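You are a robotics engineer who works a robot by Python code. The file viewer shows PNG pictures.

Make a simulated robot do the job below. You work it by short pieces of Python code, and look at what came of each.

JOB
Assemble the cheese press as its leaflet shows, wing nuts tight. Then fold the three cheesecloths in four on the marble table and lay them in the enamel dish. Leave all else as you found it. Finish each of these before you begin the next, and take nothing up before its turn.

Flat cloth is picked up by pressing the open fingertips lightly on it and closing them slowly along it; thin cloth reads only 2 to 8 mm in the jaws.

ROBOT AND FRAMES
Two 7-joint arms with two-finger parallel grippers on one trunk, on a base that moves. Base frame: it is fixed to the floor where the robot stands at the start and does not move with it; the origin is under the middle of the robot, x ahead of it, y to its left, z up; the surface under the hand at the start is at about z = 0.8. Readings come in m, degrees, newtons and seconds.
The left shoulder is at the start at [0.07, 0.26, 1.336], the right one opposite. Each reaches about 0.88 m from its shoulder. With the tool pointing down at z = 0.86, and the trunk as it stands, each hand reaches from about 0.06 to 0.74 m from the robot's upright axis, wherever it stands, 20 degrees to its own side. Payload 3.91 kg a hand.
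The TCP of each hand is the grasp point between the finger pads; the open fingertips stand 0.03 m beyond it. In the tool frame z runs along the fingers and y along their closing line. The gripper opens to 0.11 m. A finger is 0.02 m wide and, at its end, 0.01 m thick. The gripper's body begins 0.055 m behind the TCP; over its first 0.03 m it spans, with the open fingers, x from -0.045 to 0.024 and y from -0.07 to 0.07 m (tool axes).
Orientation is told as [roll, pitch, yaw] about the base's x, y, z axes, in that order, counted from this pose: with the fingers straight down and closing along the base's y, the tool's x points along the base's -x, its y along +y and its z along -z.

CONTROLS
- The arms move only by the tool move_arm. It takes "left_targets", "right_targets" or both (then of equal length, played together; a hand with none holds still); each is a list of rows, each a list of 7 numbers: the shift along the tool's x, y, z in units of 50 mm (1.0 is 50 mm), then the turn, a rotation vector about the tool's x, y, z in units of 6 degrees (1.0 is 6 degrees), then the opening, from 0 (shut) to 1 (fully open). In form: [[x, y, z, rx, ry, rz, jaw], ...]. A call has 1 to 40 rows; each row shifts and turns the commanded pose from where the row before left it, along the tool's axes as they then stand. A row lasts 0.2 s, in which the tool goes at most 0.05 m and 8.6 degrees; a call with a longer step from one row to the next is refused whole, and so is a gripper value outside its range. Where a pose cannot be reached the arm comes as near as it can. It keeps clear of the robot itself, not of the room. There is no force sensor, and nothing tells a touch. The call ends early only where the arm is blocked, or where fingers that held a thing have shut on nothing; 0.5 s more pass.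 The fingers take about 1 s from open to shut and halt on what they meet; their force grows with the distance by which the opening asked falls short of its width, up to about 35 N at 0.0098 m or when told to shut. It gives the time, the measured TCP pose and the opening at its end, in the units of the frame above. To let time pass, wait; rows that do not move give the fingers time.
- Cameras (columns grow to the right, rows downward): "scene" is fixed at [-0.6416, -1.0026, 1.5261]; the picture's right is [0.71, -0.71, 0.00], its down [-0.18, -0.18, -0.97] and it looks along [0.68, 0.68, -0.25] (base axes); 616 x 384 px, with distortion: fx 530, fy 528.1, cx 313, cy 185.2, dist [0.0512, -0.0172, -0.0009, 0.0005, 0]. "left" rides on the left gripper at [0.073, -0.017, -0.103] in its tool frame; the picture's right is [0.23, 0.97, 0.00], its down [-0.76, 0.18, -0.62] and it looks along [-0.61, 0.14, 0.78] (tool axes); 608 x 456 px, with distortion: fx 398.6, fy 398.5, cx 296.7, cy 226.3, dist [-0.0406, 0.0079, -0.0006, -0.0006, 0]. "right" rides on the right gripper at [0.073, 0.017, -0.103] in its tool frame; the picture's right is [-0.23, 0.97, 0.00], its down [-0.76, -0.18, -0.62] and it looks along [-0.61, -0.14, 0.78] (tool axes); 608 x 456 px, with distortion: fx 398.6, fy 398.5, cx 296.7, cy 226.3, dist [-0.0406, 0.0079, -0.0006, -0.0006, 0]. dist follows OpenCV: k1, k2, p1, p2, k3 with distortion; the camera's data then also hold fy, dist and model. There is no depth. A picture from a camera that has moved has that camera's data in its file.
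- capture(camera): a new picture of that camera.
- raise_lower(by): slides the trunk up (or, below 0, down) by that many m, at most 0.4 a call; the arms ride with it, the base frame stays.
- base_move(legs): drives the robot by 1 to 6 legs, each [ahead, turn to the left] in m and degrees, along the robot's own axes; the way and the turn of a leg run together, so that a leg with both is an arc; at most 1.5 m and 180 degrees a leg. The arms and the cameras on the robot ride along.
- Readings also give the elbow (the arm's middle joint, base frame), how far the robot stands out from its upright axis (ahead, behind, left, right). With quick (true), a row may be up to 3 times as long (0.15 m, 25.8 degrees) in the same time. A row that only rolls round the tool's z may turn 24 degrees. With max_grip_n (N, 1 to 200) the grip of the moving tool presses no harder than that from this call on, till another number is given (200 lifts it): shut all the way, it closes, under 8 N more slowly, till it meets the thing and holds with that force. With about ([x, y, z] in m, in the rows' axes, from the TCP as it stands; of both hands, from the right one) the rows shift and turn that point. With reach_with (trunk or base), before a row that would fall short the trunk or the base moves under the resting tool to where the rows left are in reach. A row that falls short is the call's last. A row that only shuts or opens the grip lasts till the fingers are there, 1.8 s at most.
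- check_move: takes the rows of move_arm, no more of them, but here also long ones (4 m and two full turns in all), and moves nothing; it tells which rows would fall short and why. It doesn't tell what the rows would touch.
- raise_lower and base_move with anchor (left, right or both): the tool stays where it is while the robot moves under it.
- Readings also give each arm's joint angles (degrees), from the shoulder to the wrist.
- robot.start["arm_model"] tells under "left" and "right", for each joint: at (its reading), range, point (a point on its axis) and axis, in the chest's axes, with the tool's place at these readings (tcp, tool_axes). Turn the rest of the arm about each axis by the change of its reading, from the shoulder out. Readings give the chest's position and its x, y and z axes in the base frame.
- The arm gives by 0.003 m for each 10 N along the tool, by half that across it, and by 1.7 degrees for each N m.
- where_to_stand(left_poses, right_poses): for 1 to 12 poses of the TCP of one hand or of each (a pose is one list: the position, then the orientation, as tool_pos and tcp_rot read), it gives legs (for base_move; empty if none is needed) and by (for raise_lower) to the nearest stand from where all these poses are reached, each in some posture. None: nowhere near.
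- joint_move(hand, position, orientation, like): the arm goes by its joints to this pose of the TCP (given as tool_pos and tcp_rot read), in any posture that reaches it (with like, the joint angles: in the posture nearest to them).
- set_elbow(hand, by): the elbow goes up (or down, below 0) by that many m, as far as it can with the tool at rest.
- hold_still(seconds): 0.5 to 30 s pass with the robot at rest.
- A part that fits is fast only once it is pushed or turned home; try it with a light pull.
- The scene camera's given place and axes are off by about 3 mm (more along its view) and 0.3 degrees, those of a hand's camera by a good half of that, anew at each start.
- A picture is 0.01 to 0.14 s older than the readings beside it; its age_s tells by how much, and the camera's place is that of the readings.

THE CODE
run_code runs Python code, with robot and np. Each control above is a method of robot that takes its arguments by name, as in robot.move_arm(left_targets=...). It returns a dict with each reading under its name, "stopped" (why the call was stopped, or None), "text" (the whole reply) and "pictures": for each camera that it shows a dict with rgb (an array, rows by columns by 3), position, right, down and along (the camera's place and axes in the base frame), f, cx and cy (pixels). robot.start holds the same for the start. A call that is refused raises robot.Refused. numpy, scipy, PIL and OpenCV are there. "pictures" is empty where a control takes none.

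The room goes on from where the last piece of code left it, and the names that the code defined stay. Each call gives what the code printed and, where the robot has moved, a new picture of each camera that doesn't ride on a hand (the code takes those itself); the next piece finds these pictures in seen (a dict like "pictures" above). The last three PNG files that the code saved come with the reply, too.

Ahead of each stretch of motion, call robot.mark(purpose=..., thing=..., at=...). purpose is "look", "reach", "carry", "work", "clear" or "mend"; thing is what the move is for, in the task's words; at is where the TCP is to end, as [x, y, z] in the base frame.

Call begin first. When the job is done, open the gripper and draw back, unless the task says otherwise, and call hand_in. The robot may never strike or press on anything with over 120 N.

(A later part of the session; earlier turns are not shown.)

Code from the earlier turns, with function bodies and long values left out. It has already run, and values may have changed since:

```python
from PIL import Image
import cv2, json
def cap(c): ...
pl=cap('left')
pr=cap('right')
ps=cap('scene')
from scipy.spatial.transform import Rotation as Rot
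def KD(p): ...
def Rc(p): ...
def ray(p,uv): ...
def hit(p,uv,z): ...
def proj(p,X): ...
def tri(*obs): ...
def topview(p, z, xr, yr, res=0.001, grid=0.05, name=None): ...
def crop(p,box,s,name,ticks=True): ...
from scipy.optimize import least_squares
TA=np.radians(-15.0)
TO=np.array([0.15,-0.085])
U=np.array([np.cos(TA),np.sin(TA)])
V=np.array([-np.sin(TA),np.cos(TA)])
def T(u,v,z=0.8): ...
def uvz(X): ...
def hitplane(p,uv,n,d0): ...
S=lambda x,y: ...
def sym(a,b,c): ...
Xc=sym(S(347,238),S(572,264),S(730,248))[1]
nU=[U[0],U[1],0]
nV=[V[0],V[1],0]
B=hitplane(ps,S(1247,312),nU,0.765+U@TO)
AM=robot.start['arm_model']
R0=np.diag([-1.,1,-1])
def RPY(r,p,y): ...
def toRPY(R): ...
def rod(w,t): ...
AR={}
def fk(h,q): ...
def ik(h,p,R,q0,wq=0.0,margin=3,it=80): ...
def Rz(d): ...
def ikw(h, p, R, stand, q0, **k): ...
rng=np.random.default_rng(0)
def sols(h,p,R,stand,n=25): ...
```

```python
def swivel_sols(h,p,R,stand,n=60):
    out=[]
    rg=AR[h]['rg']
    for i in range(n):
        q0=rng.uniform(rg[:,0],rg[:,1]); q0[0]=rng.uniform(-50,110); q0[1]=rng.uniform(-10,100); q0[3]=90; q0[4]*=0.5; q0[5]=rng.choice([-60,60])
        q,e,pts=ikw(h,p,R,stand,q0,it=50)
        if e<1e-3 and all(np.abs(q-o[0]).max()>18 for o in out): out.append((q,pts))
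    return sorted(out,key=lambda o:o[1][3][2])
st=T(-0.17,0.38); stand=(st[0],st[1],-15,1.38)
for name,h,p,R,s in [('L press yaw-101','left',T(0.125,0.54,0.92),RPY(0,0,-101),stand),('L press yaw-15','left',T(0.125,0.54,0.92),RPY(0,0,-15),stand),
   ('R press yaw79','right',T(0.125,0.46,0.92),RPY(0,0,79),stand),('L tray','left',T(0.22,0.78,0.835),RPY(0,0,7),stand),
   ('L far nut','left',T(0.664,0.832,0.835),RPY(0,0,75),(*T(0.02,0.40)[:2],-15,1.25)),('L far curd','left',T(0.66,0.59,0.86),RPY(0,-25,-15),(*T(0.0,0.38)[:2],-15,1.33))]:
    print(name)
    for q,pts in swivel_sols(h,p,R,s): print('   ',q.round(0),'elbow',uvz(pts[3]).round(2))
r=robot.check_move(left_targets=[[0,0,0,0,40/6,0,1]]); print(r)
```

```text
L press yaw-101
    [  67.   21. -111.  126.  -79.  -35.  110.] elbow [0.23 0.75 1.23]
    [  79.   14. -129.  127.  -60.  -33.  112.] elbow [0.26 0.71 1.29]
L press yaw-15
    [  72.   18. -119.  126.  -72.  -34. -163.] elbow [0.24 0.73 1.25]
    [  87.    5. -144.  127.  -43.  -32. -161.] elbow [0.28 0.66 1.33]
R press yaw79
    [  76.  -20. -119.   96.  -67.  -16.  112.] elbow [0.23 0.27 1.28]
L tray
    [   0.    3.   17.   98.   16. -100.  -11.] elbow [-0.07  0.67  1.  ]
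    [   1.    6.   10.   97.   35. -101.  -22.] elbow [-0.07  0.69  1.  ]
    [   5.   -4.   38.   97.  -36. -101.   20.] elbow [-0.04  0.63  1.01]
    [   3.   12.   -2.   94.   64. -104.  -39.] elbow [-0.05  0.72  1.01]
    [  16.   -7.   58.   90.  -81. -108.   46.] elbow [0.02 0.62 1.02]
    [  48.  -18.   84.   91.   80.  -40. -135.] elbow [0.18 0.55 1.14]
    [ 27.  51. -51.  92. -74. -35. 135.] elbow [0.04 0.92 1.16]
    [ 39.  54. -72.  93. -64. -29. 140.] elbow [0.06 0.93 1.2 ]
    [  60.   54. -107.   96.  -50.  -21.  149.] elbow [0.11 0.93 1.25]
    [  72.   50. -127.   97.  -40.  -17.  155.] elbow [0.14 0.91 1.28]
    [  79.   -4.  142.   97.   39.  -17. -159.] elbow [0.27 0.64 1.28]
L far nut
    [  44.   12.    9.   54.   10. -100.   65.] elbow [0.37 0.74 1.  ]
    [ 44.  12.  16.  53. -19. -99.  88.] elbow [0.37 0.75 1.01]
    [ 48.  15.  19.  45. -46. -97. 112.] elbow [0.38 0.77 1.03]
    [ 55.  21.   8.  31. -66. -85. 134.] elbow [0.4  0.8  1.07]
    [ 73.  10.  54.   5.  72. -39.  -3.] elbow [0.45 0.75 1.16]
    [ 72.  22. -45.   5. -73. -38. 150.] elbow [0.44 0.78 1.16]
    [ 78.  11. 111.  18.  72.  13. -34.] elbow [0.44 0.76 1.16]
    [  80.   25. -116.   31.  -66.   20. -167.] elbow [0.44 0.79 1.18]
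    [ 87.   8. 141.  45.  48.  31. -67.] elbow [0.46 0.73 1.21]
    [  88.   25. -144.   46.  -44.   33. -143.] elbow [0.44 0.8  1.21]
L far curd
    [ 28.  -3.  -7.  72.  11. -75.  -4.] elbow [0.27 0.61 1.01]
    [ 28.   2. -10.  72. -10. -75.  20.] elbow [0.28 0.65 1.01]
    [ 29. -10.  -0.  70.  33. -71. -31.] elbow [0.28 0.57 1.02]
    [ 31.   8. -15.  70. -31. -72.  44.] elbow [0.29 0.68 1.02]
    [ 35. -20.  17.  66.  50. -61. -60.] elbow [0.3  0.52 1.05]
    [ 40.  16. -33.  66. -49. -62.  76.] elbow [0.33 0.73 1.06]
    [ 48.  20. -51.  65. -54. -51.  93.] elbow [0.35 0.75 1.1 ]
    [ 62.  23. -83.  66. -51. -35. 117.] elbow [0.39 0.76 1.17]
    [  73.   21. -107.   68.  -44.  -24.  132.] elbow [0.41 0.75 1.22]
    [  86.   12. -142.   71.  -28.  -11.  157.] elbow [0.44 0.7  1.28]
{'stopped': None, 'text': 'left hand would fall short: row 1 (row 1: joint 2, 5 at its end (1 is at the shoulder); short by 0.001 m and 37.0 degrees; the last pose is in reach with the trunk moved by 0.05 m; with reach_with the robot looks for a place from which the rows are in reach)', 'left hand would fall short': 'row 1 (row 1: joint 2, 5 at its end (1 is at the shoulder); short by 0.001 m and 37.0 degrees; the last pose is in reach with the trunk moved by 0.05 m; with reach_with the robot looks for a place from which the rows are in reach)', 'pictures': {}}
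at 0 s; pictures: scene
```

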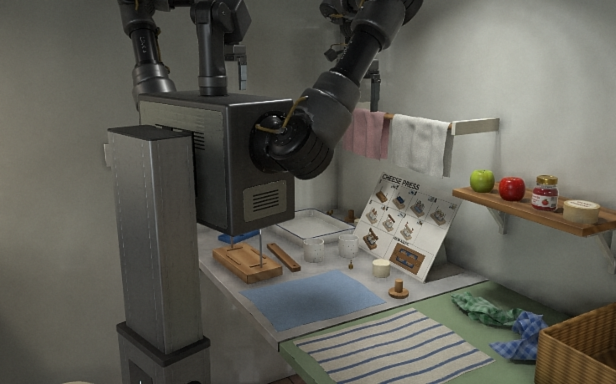

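```python
import pickle,time
ST=dict(robot.start); JAW={'left':1.0,'right':1.0}; CMD={}
def upd(r):
    for k,v in r.items():
        if k not in('pictures',): ST[k]=v
    return r
def pos(h): return np.array(ST[h+'_tool_pos'],float)
def rpy(h): return np.array(ST[h+'_tcp_rot'],float)
def qj(h): return np.array(ST[h+'_joint angles'],float)
def stand_now():
    b=ST['robot x, y, heading']; c=ST['chest position']; return (c[0],c[1],b[2],c[2])
def show(hs=('left','right')):
    print('t',ST['t'],'stopped',ST.get('stopped'),'base',ST['robot x, y, heading'],'chest z',ST['chest position'][2])
    for h in hs: print(' ',h,pos(h),rpy(h),'w',ST[h+'_width'],'q',qj(h),'elbow uvz',uvz(ST[h+'_elbow']).round(2))
def W(p=None,o=None,j=None,v=0.04,w=8.0,n=0): return dict(p=p,o=o,j=j,v=v,w=w,n=n)
def samples(h,wps,start=None,smooth=2.0):
    p0,o0=(pos(h),rpy(h)) if start is None else (np.array(start[0],float),np.array(start[1],float))
    o0=o0.copy()
    fo=next((w['o'] for w in wps if w['o'] is not None),None)
    if fo is not None: o0[2]+=360*np.round((fo[2]-o0[2])/360)
    K=[np.r_[p0,o0,JAW[h]]]; ts=[0.]
    for w in wps:
        k=K[-1].copy()
        if w['p'] is not None: k[:3]=w['p']
        if w['o'] is not None: k[3:6]=w['o']
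        if w['j'] is not None: k[6]=w['j']
        d=k-K[-1]; ts.append(ts[-1]+max(np.linalg.norm(d[:3])/w['v'],np.linalg.norm(d[3:6])/w['w'],w['n'],1e-3)); K.append(k)
    return np.array(K),np.array(ts)
def resample(K,ts,smooth=2.0,N=None):
    if N is None: N=int(np.ceil(ts[-1]+smooth-1e-6))
    sc=(N-smooth)/ts[-1]; out=[]
    for i in range(N+1):
        tt=(i-np.linspace(0,smooth,21))/sc
        out.append([np.interp(tt,ts,K[:,c]).mean() for c in range(7)])
    return np.array(out)
def torows(X):
    rows=[]
    for a,b in zip(X[:-1],X[1:]):
        Ra,Rb=RPY(*a[3:6]),RPY(*b[3:6])
        rows.append([*map(float,Ra.T@(b[:3]-a[:3])/0.05),*map(float,np.degrees(Rot.from_matrix(Ra.T@Rb).as_rotvec())/6),float(np.clip(b[6],0,1))])
    return rows
def plan(left=None,right=None,smooth=2.0,cmd=False):
    P={h:samples(h,w,start=CMD.get(h) if cmd else None) for h,w in (('left',left),('right',right)) if w}
    N=max(int(np.ceil(ts[-1]+smooth-1e-6)) for K,ts in P.values())
    return {h:resample(K,ts,smooth,N) for h,(K,ts) in P.items()}
def check(left=None,right=None,**k):
    X=plan(left,right,**k); n=len(next(iter(X.values())))-1
    if n>40: X={h:x[np.unique(np.round(np.linspace(0,n,41)).astype(int))] for h,x in X.items()}
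    r=robot.check_move(**{h+'_targets':torows(x) for h,x in X.items()}); print(n,'rows:',r['text']); return 'short' not in r['text']
def play(X,**kw):
    R={h:torows(x) for h,x in X.items()}; n=len(next(iter(R.values())))
    for i in range(0,n,40):
        r=upd(robot.move_arm(**{h+'_targets':R[h][i:i+40] for h in R},**kw))
        if r['stopped'] or 'short' in r['text']:
            print('!!',r['text']); 
            for h in X: CMD.pop(h,None)
            return False
    for h,x in X.items(): CMD[h]=(x[-1,:3].copy(),x[-1,3:6].copy()); JAW[h]=float(x[-1,6])
    return True
def go(left=None,right=None,smooth=2.0,cmd=False,**kw):
    return play(plan(left,right,smooth,cmd),**kw)
def grip(h,j,f=None,n=1):
    kw={} if f is None else dict(max_grip_n=f)
    r=upd(robot.move_arm(**{h+'_targets':[[0,0,0,0,0,0,j]]*n},**kw)); JAW[h]=j; return ST[h+'_width']
def mark(purpose,thing,at): robot.mark(purpose=purpose,thing=thing,at=[round(float(a),3) for a in at])
def big(p,name,s=2): Image.fromarray(p['rgb']).resize((p['rgb'].shape[1]*s,p['rgb'].shape[0]*s),Image.LANCZOS).save(name)
# tray corners from the first picture
tc=[hit(pl,(x/2-.25,y/2-.25),0.815) for x,y in ((773,156),(863,165),(818,325),(738,318))]
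print(np.round(tc,4)); TR=np.mean(tc,0); print(TR, np.linalg.norm(tc[0]-tc[1]),np.linalg.norm(tc[1]-tc[2]))
check(left=[W([0.52,0.52,1.2],[0,0,-172])])
check(left=[W([0.45,0.45,1.3],[0,0,-80]),W([0.52,0.52,1.2],[0,0,-172])])
for q,pts in swivel_sols('left',[0.52,0.52,1.2],RPY(0,0,-172),(0,0,0,1.25)): print('   ',q.round(0),'elbow',uvz(pts[3]).round(2))
print()
for q,pts in swivel_sols('left',[0.565,0.61,0.835],RPY(0,0,-172),(0,0,0,1.25)): print('   ',q.round(0),'elbow',uvz(pts[3]).round(2))
print()
for q,pts in swivel_sols('left',[0.40,0.365,0.87],RPY(0,0,-101),(0,0,0,1.25)): print('   ',q.round(0),'elbow',uvz(pts[3]).round(2))
```

```text
[[0.4819 0.5532 0.815 ]
 [0.4704 0.6356 0.815 ]
 [0.6337 0.6605 0.815 ]
 [0.6451 0.5774 0.815 ]]
[0.55778417 0.60666008 0.815     ] 0.08316831747773176 0.16525605662783324
24 rows: every row is in reach
24 rows: every row is in reach
    [-38. 139.  29.  78. -78.  40. -62.] elbow [-0.03  0.6   1.47]
    [129.   4. 113.  79.  72.  43.  16.] elbow [0.11 0.44 1.48]
    [145.  12. 144.  88.  21.  55. -11.] elbow [0.03 0.47 1.53]

    [ 41.  24.  23.  51.  14. -98. 141.] elbow [0.03 0.54 1.01]
    [ 41.  26.  30.  50. -18. -98. 168.] elbow [0.02 0.55 1.02]
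    [  44.   30.   31.   42.  -46.  -94. -168.] elbow [0.02 0.57 1.04]
    [ 51.  23.  18.  35.  55. -90. 104.] elbow [0.07 0.54 1.06]
    [  73.   31. -124.    5.  -67.   39.  -95.] elbow [0.1  0.56 1.14]
    [  66.   39.  -22.    5.  -67.  -51. -139.] elbow [0.05 0.61 1.16]
    [ 77.  32. 130.  17.  67.  27.  39.] elbow [0.06 0.6  1.16]
    [ 86.  28. 144.  40.  48.  34.  14.] elbow [0.09 0.58 1.2 ]
    [  86.   42. -143.   42.  -44.   35.  -65.] elbow [0.05 0.62 1.21]

    [ 71.  58. -90. 119. -81. -16.  49.] elbow [-0.04  0.66  1.18]
    [  87.   56. -113.  120.  -68.  -14.   50.] elbow [-0.02  0.66  1.23]
    [ 90. -20. 118. 120.  65. -13.  72.] elbow [0.21 0.31 1.24]
    [ 105.   47. -144.  121.  -47.  -11.   53.] elbow [0.02 0.64 1.3 ]
    [105.  -7. 144. 121.  37. -10.  68.] elbow [0.2  0.38 1.32]
at 0 s; pictures: scene
```

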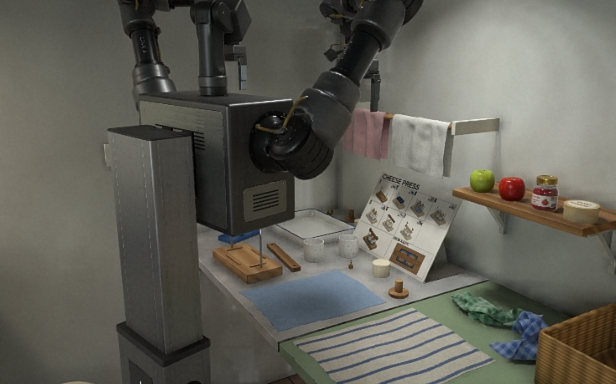

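```python
dz=0.086
check(left=[W([0.52,0.52,1.15+dz],[0,0,-172]),W([0.558,0.607,0.95+dz]),W([0.558,0.607,0.835+dz])])
check(left=[W([0.52,0.52,1.15+dz],[0,0,-172]),W([0.558,0.607,0.95+dz]),W([0.558,0.607,0.835+dz]),W([0.558,0.607,1.0+dz]),W([0.40,0.365,1.05+dz],[0,0,-101]),W([0.40,0.365,0.87+dz])])
print(robot.check_move.__doc__, robot.joint_move.__doc__)
```

```text
32 rows: left hand would fall short: row 29, 30, 31, 32 (row 29: joint 1, 2 at its end (1 is at the shoulder); short by 0.028 m and 0.0 degrees; another posture of the arm reaches the last pose; with reach_with the robot looks for a place from which the rows are in reach)
50 rows: left hand would fall short: row 23, 24, 25, 26, 27 (row 23: joint 1, 2 at its end (1 is at the shoulder); short by 0.018 m and 0.0 degrees; another posture of the arm reaches the last pose; with reach_with the robot looks for a place from which the rows are in reach)
None None
at 0 s; pictures: scene
```

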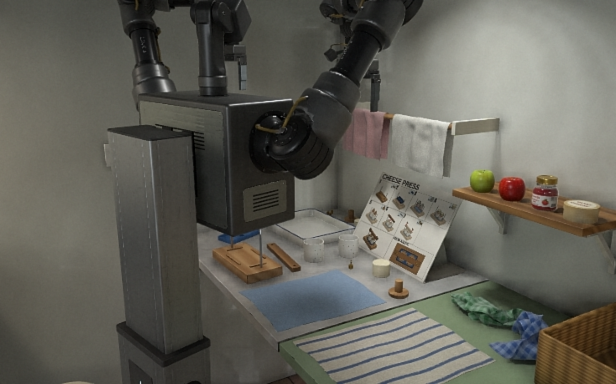

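```python
stand=(0,0,0,1.246)
pT=[0.53,0.42,1.13]; oT=[0,0,-172]
SS=swivel_sols('left',pT,RPY(*oT),stand,n=100)
for q,pts in SS: print('   ',q.round(0),'elbow',uvz(pts[3]).round(2))
def sweep(h,qa,qb,stand):
    c=np.array([stand[0],stand[1],stand[3]]);Q=Rz(stand[2])
    for s in np.linspace(0,1,9):
        x,R,pts,_=fk(h,qa+(qb-qa)*s); print(round(s,2),'tcp',uvz(Q@x+c).round(2),'z',(Q@R[:,2]).round(2),'elbow',uvz(Q@pts[3]+c).round(2))
q,e,pts=ikw('left',pT,RPY(*oT),stand,[110,45,-135,80,-45,30,-30]); print(q,e); qB=q
sweep('left',qj('left'),q,stand)
```

```text
[117. -12. 104.  92.  81.  26.  19.] elbow [0.17 0.35 1.41]
    [-52. 135.  53.  92. -81.  26. -42.] elbow [-0.    0.61  1.41]
    [ 128.   45. -127.   92.  -81.   26.  -42.] elbow [-0.    0.61  1.41]
    [126.  -9. 121.  95.  62.  34.  13.] elbow [0.14 0.36 1.46]
    [-40. 144.  26.  96. -57.  35. -34.] elbow [-0.    0.57  1.47]
    [138.  -0. 144.  99.  31.  40.   2.] elbow [0.09 0.4  1.51]
[ 135.6571018    40.28294896 -142.85173696   94.47725166  -67.97866298
   31.48531711  -37.54213328] 0.00013378054074982945
0.0 tcp [0.09 0.48 1.34] z [ 0.  0. -1.] elbow [-0.17  0.51  1.57]
0.12 tcp [0.03 0.58 1.33] z [ 0.16 -0.2  -0.97] elbow [-0.27  0.57  1.51]
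0.25 tcp [0.   0.64 1.26] z [ 0.27 -0.41 -0.87] elbow [-0.32  0.61  1.42]
0.38 tcp [0.02 0.65 1.18] z [ 0.28 -0.59 -0.76] elbow [-0.31  0.65  1.33]
0.5 tcp [0.08 0.62 1.11] z [ 0.2  -0.71 -0.67] elbow [-0.26  0.68  1.26]
0.62 tcp [0.14 0.56 1.07] z [ 0.05 -0.73 -0.68] elbow [-0.17  0.69  1.24]
0.75 tcp [0.19 0.53 1.06] z [-0.07 -0.62 -0.78] elbow [-0.09  0.68  1.27]
0.88 tcp [0.22 0.53 1.07] z [-0.1  -0.36 -0.93] elbow [-0.02  0.65  1.35]
1.0 tcp [0.24 0.59 1.13] z [ 0. -0. -1.] elbow [-0.01  0.59  1.44]
at 0 s; pictures: none, as the robot has not moved
```

```python
mark('reach','drip tray of the cheese press',[0.558,0.607,0.835])
r=upd(robot.joint_move(hand='left',position=[0.53,0.44,1.22],orientation=[0,0,-172],like=[130,42,-135,92,-65,28,-38])); print(r['text'])
a1=cap('left'); big(a1,'l.png')
r=upd(robot.raise_lower(by=-0.09)); show()
a2=cap('left'); big(a2,'r.png')
```

```text
t: 5.3
left_tool_pos: [0.53, 0.44, 1.2205]
left_tcp_rot: [0.0, 0.0, -171.8]
left_width: 0.1102
left_joint angles: [135.3, 42.2, -142.1, 92.1, -70.7, 31.1, -41.7]
left_elbow: [0.294, 0.5, 1.526]
right_tool_pos: [0.4514, -0.0749, 1.3944]
right_tcp_rot: [0.1, 0.0, -0.1]
right_width: 0.1102
right_joint angles: [141.4, 8.3, -104.3, 91.9, -83.5, 50.5, 170.0]
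right_elbow: [0.312, -0.285, 1.626]
trunk travel left (down, up): [-0.846, 0.094]
robot x, y, heading: [0.003, 0.0029, -0.0]
stands out: [0.63, 0.28, 0.58, 0.35]
chest position: [0.0003, 0.0002, 1.3351]
chest axes: [[1.0, 0.0, -0.0002], [0.0, 1.0, -0.0002], [0.0002, 0.0002, 1.0]]
t 7.0 stopped None base [0.003, 0.0029, -0.0] chest z 1.2459
  left [0.5293 0.44   1.1312] [ 0.000e+00  1.000e-01 -1.718e+02] w 0.1102 q [ 135.2   42.2 -142.1   92.1  -70.8   31.   -41.7] elbow uvz [-0.01  0.6   1.44]
  right [ 0.4504 -0.0754  1.3053] [ 0.1 -0.1 -0.1] w 0.1102 q [ 141.2    8.4 -104.    92.   -83.7   50.3  170.1] elbow uvz [ 0.21 -0.15  1.54]
at 7 s; pictures: scene, l.png, r.png
```

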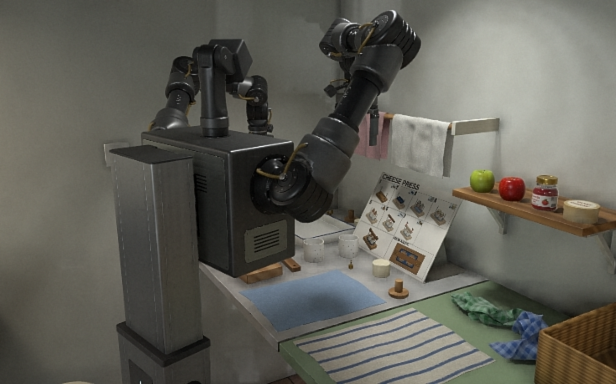

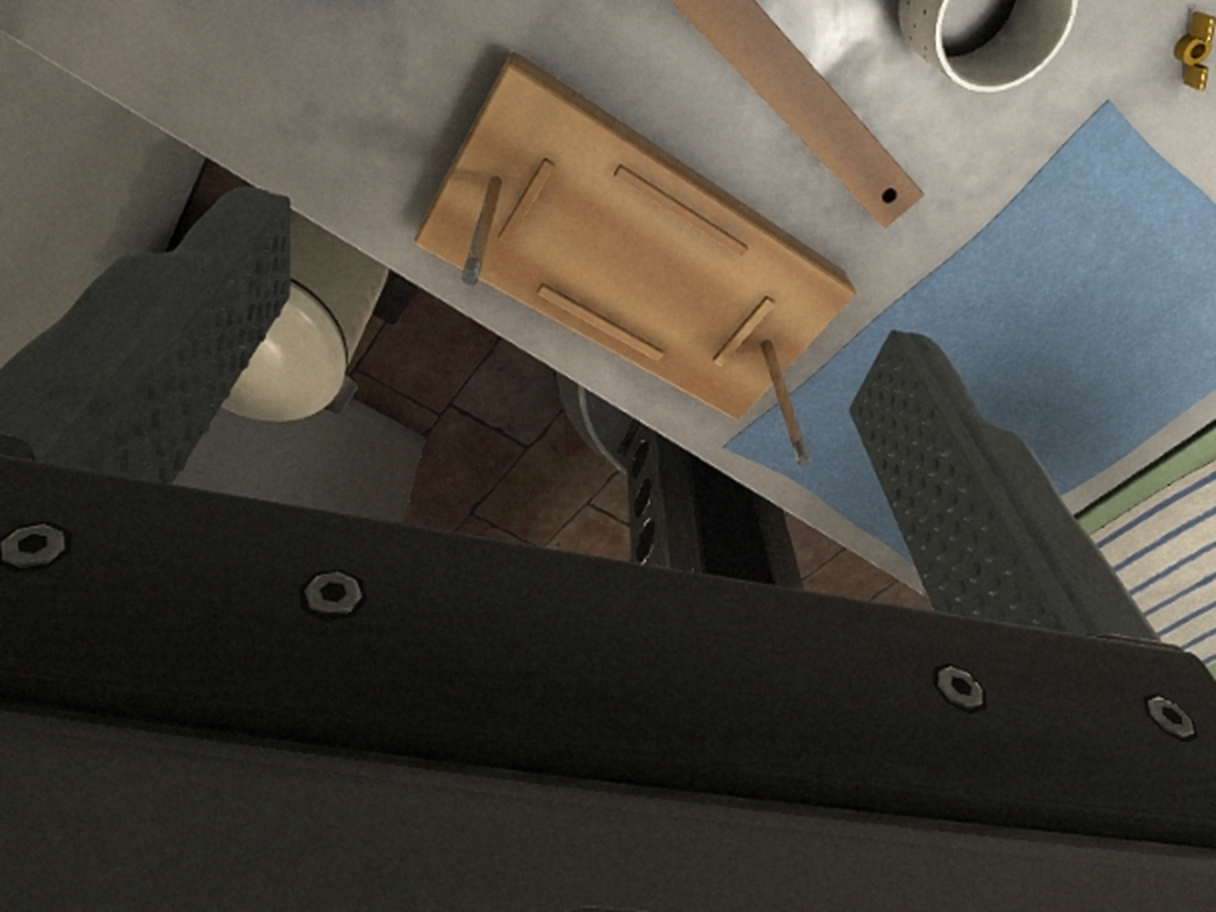

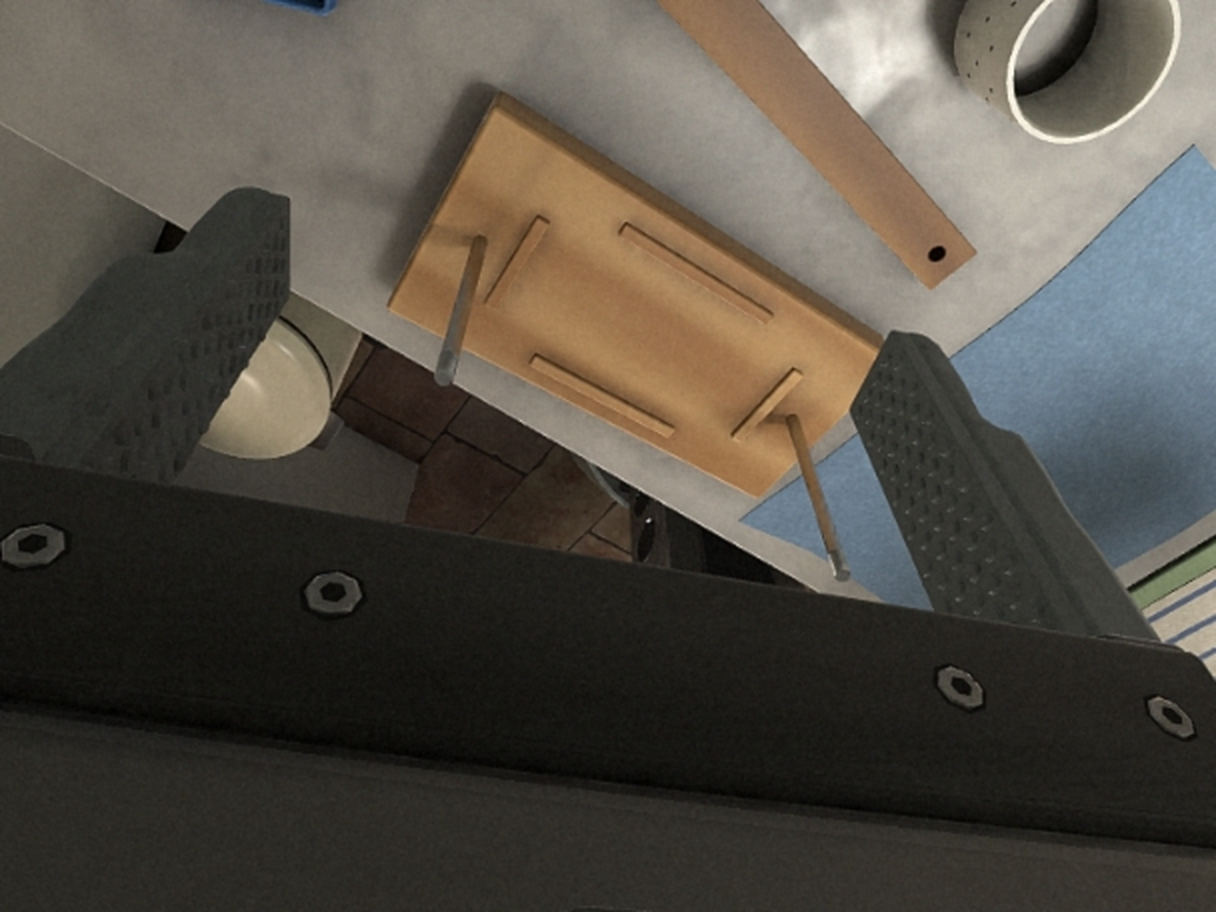

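```python
H=lambda x,y:(x/2-.25,y/2-.25)
S3=lambda x,y:(180+(x+.5)/3-.5,90+(y+.5)/3-.5)
print('corner far-left',tri((a1,H(511,62)),(a2,H(497,104)),(pl,H(691,135))))
print('corner near-right',tri((a1,H(739,419)),(a2,H(760,498)),(ps,S3(203,556))))
print('corner near-left',tri((a1,H(415,241)),(a2,H(387,307)),(ps,S3(98,479))))
print('corner far-right',tri((a1,H(855,294)),(ps,S3(306,530))))
print('postL top',tri((a1,H(470,277)),(a2,H(444,379)),(pl,H(716,92))))
print('postR top',tri((a1,H(802,460)),(a2,H(842,574)),(ps,S3(241,417))))
print('postL foot',tri((a1,H(496,181)),(a2,H(481,241)),(ps,S3(156,474))))
print('postR foot',tri((a1,H(767,345)),(a2,H(792,418)),(ps,S3(244,531))))
print('bin',tri((a1,H(345,408)),(a2,H(326,449))), 'bin foot',uvz(hit(a1,H(396,322),0.03)),uvz(hit(a1,H(388,270),0.0)),'rim',[uvz(hit(a1,H(346,350),z)) for z in (0.3,0.4,0.45)])
print('grey',uvz(hit(a1,H(426,437),0)),uvz(hit(a1,H(404,520),0)),uvz(hit(a2,H(419,465),0)),uvz(hit(a2,H(404,520),0)))
print('robot base edge',[hit(a1,H(*q),0.25).round(2) for q in ((556,375),(570,420),(620,470))])
topview(a2,0.835,(0.28,0.52),(0.18,0.54),res=0.0003,grid=0.02,name='l.png')
_=topview(a1,0.0,(-0.9,0.2),(-0.3,1.1),res=0.0012,grid=0.1,name='r.png')
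crop(a2,(200,90,440,300),5,'s.png')
```

```text
corner far-left (array([0.4805, 0.4734, 0.8203]), [0.001, 0.0008, 0.0018])
corner near-right (array([0.3067, 0.2349, 0.8342]), [0.001, 0.0013, 0.0021])
corner near-left (array([0.357 , 0.4987, 0.8331]), [0.0015, 0.0006, 0.0021])
corner far-right (array([0.4291, 0.2111, 0.834 ]), [0.0016, 0.0016])
postL top (array([0.4111, 0.459 , 0.9599]), [0.0013, 0.0013, 0.0014])
postR top (array([0.3745, 0.2509, 0.9679]), [0.0004, 0.0012, 0.0015])
postL foot (array([0.4141, 0.4609, 0.8341]), [0.0016, 0.0012, 0.0027])
postR foot (array([0.3741, 0.2494, 0.8377]), [0.0012, 0.0011, 0.002])
bin (array([-0.0822,  0.5536,  0.4684]), [0.0013, 0.0013]) bin foot [-0.5049  0.5152  0.03  ] [-0.4369  0.5735  0.    ] rim [array([-0.4251,  0.5818,  0.3   ]), array([-0.3551,  0.5884,  0.4   ]), array([-0.3201,  0.5918,  0.45  ])]
grey [-0.7303  0.3339  0.    ] [-0.9705  0.2589  0.    ] [-0.7326  0.3335  0.    ] [-0.8857  0.2865  0.    ]
robot base edge [array([-0.07,  0.27,  0.25]), array([-0.15,  0.22,  0.25]), array([-0.22,  0.1 ,  0.25])]
at 7 s; pictures: l.png, r.png, s.png
```

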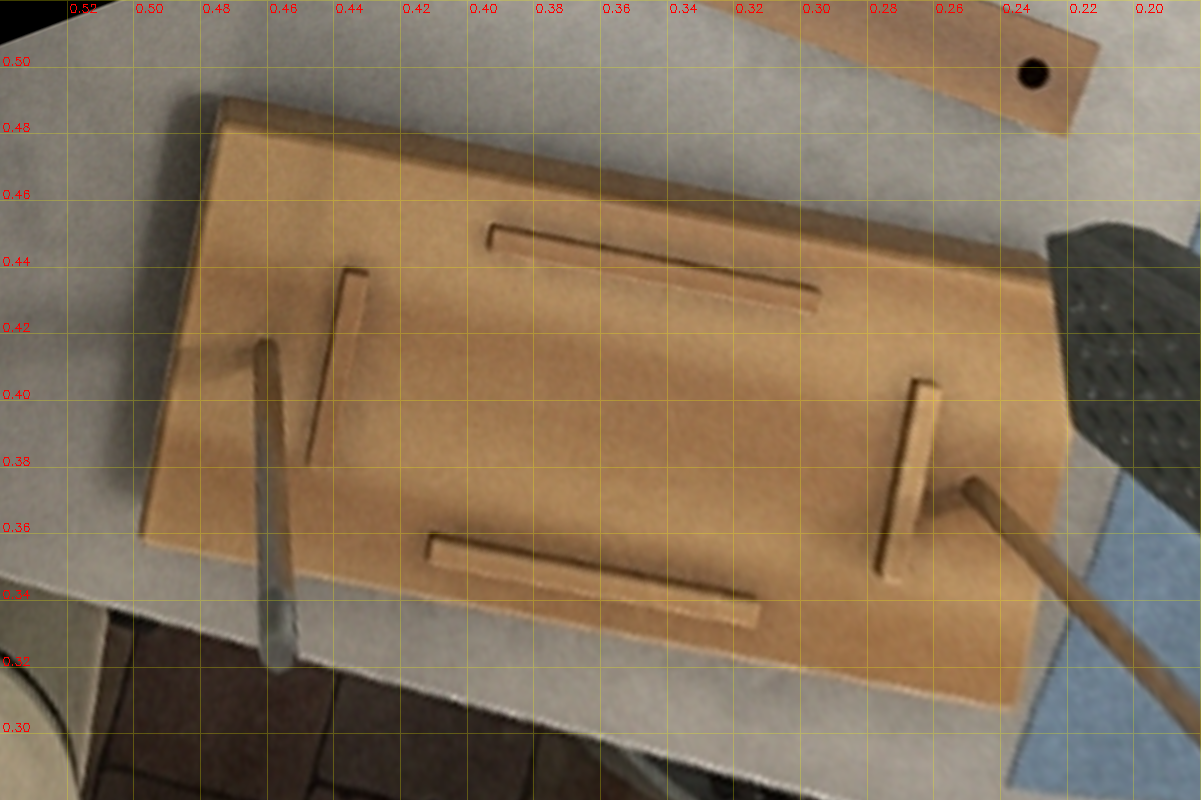

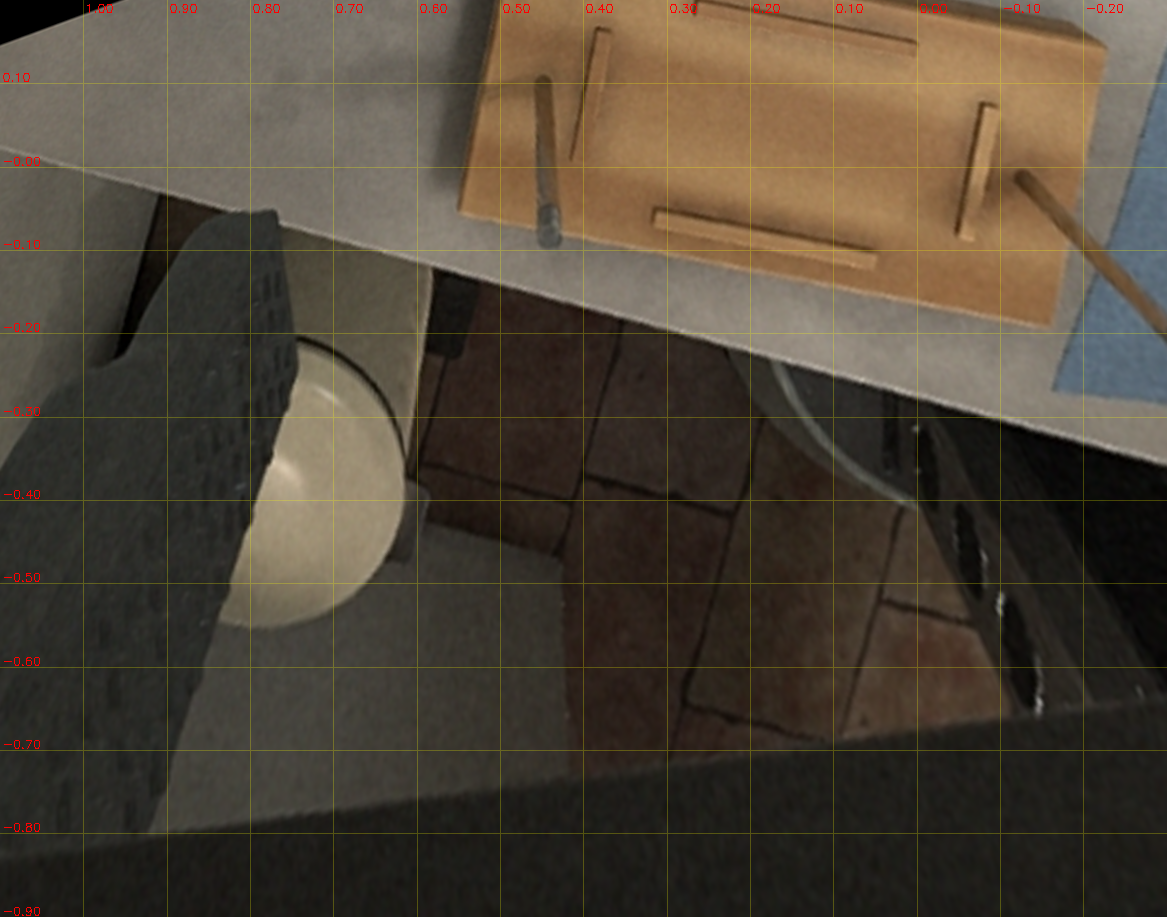

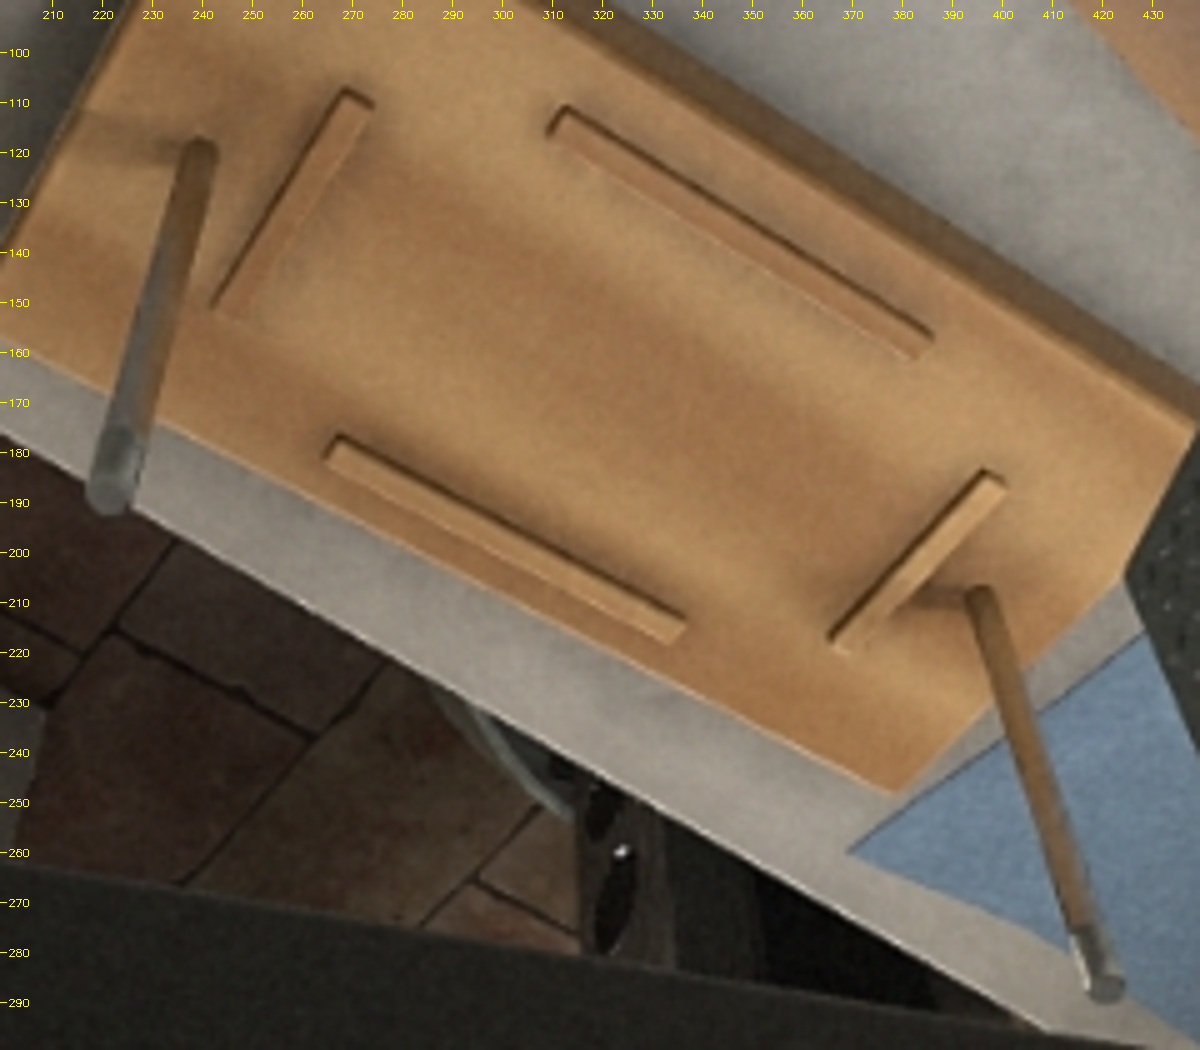

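```python
wp=[W([0.558,0.607,0.97],[0,0,-171.7])]
if check(left=wp+[W([0.558,0.607,0.835])]):
    go(left=wp)
show(['left']); a3=cap('left'); big(a3,'l.png')
_=topview(a3,0.815,(0.44,0.68),(0.50,0.72),res=0.00025,grid=0.02,name='r.png')
_=topview(pl,0.815,(0.44,0.68),(0.50,0.72),res=0.00025,grid=0.02,name='s.png')
```

```text
12 rows: every row is in reach
t 9.1 stopped None base [0.003, 0.0029, -0.0] chest z 1.2475
  left [0.5584 0.6073 0.9685] [ 0.000e+00 -1.000e-01 -1.718e+02] w 0.1102 q [ 102.7   49.1 -129.9   52.   -70.5   24.8  -77.5] elbow uvz [0.02 0.64 1.29]
at 9 s; pictures: scene, l.png, r.png, s.png
```

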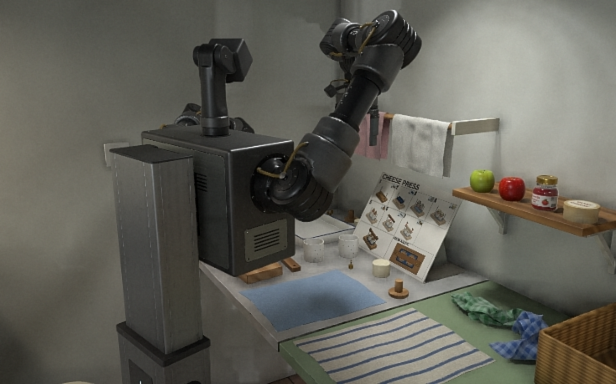

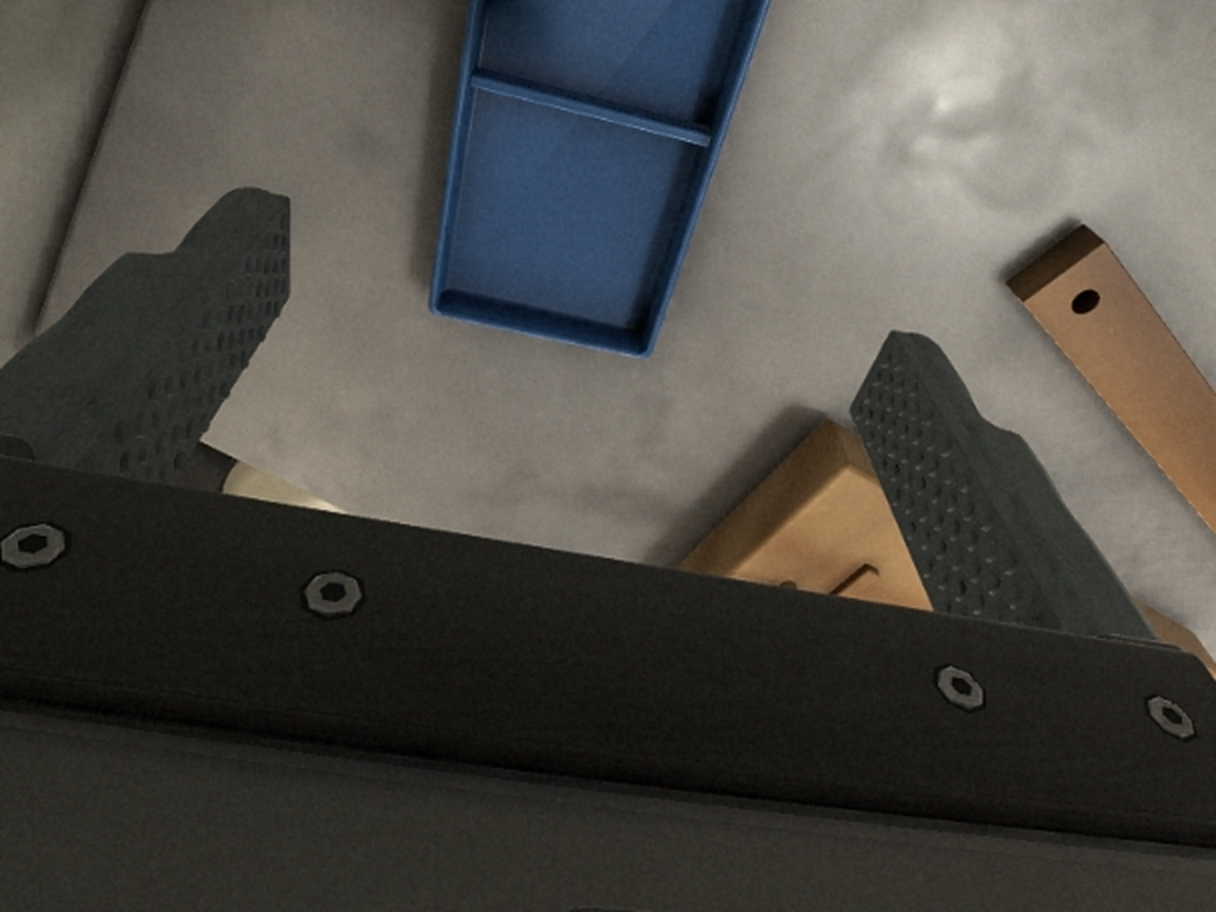

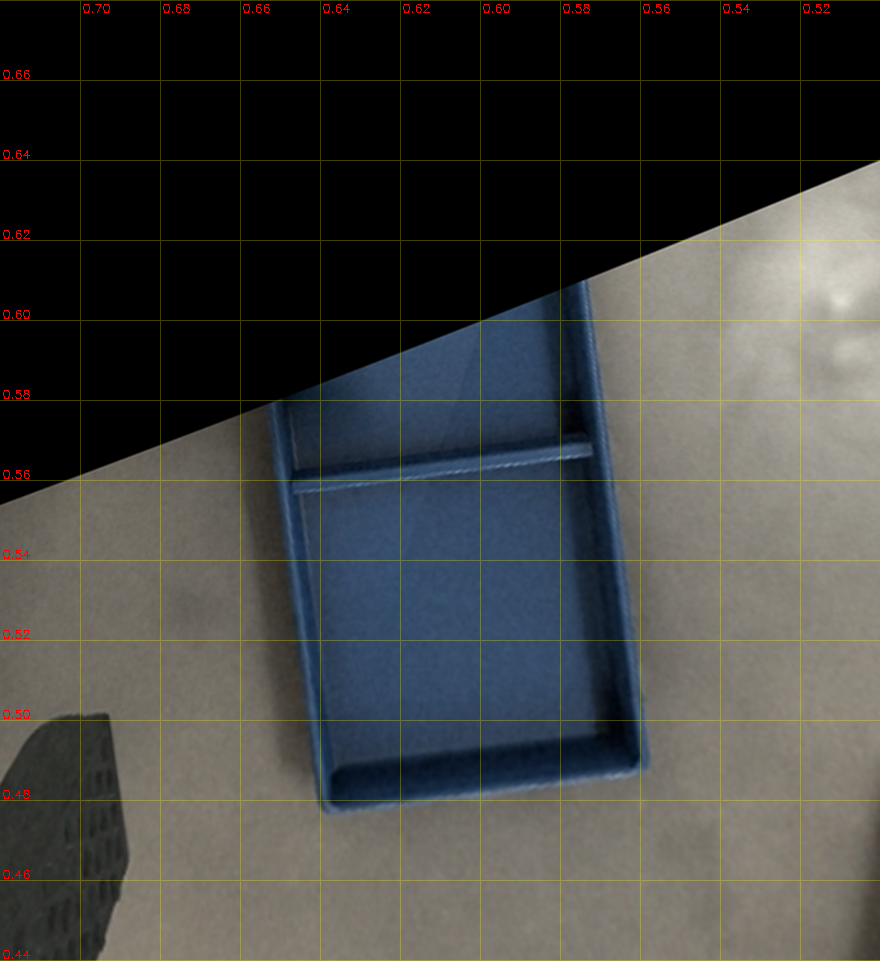

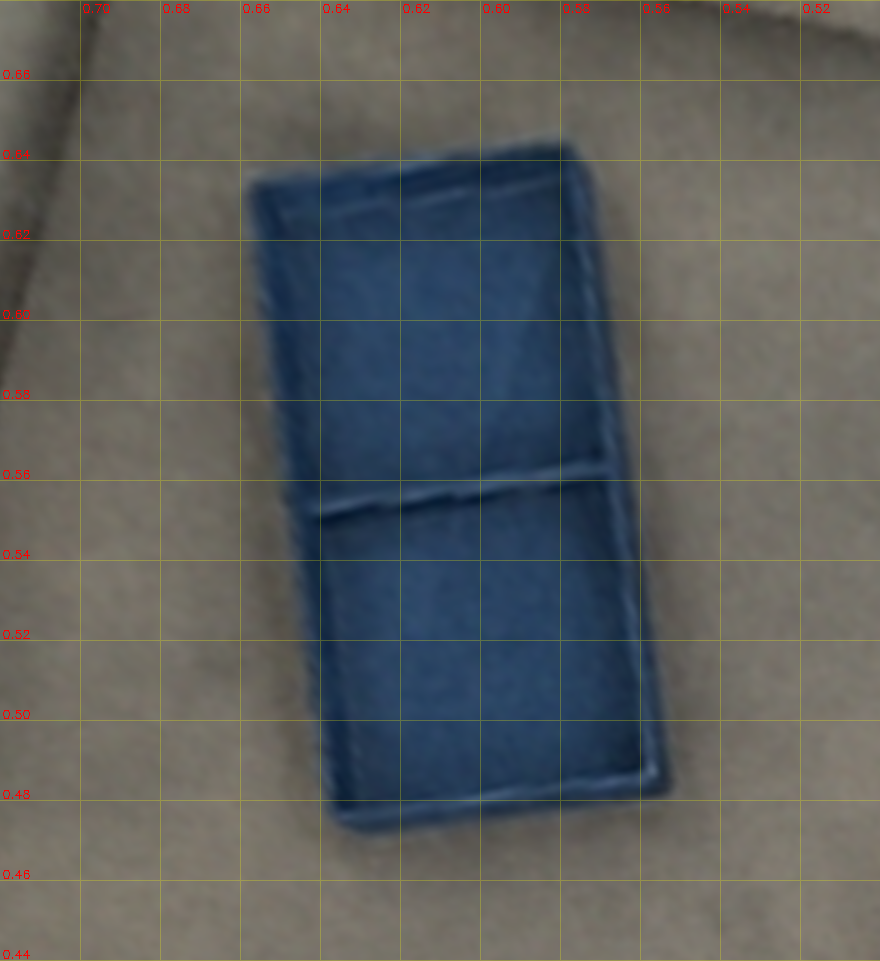

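```python
for p,c in ((pl,'left'),(pr,'right'),(ps,'scene'),(a1,'left'),(a2,'left'),(a3,'left')): p['cam']=c; p['nom']=(np.array(p['position'],float),Rc(p))
def blob(p,uv,r=6,dark=True):
    g=p['rgb'].astype(float).mean(2); x,y=int(round(uv[0])),int(round(uv[1]))
    w=g[y-r:y+r+1,x-r:x+r+1]; bg=np.median(np.r_[w[0],w[-1],w[:,0],w[:,-1]]); lo=w.min()
    m=np.clip((bg*0.75+lo*0.25-w)/((bg-lo)*0.5),0,1)
    Y,X=np.mgrid[y-r:y+r+1,x-r:x+r+1]; return (float((m*X).sum()/m.sum()),float((m*Y).sum()/m.sum()))
def sheet(items,name,r=10,s=8,cols=7):
    tiles=[]
    for lab,p,uv in items:
        M=np.array([[s,0,(r-uv[0])*s],[0,s,(r-uv[1])*s]],float)
        t=cv2.warpAffine(p['rgb'],M,(2*r*s,2*r*s),flags=cv2.INTER_CUBIC)
        t=np.clip(t.astype(float)*1.35,0,255).astype(np.uint8)
        cv2.circle(t,(r*s,r*s),2,(255,0,0),-1); cv2.putText(t,lab,(2,12),0,0.4,(255,255,0),1); tiles.append(t)
    while len(tiles)%cols: tiles.append(np.zeros_like(tiles[0]))
    Image.fromarray(np.vstack([np.hstack(tiles[i:i+cols]) for i in range(0,len(tiles),cols)])).save(name)
F={
'holeR':[(pl,blob(pl,H(392,72),5)),(a1,blob(a1,H(889,195),6)),(a2,blob(a2,H(937,253),7))],
'holeL':[(pl,blob(pl,H(604,208),5)),(a3,blob(a3,H(1085,300),10))],
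'clothFL':[(pl,H(277,157)),(pr,H(861,86)),(a1,H(1109,100)),(a2,H(1194,145)),(ps,S3(469,538))],
'clothNL':[(a1,H(723,445)),(a2,H(739,520)),(ps,S3(177,606))],
'clothFR':[(pr,H(528,71)),(ps,S3(619,637))],
'bNR':[(a1,H(739,419)),(a2,H(760,498)),(ps,S3(203,556))],
'bNL':[(a1,H(415,241)),(a2,H(387,307)),(ps,S3(98,479))],
'bFL':[(a1,H(511,64)),(a2,H(497,105)),(pl,H(691,135)),(a3,H(850,461))],
'bFR':[(a1,H(855,294)),(ps,S3(306,530))],
'pL':[(a1,H(470,277)),(a2,H(444,379)),(pl,H(716,92))],
'pR':[(a1,H(802,460)),(a2,H(842,574)),(ps,S3(241,417))],
'trNL':[(pl,H(863,166)),(a3,H(429,313))],
'trNR':[(pl,H(773,157)),(a3,H(651,359))],
'barFR':[(pl,H(368,78)),(a1,H(924,193)),(a2,H(977,252))],
'barNR':[(a1,H(886,228)),(a2,H(933,290)),(pl,H(386,44))],
'barNL':[(pl,H(630,205)),(a3,H(1024,303))],
'barFL':[(pl,H(612,231)),(a3,H(1105,241))],
}
sheet([(k+str(i),p,uv) for k,v in F.items() for i,(p,uv) in enumerate(v)],'l.png',cols=8)
Rt=RPY(0,-0.1,0); tp=np.array(robot.start['left_tool_pos'])
print((proj(pl,[tp+Rt@np.array([x,y,0.03]) for y in(-.0551,.0551) for x in(.01,-.01)])*2+.5).round(1))
```

```text
[[294.3 206. ]
 [293.9 307.1]
 [884.8 333. ]
 [841.8 415.5]]
at 9 s; pictures: l.png
```

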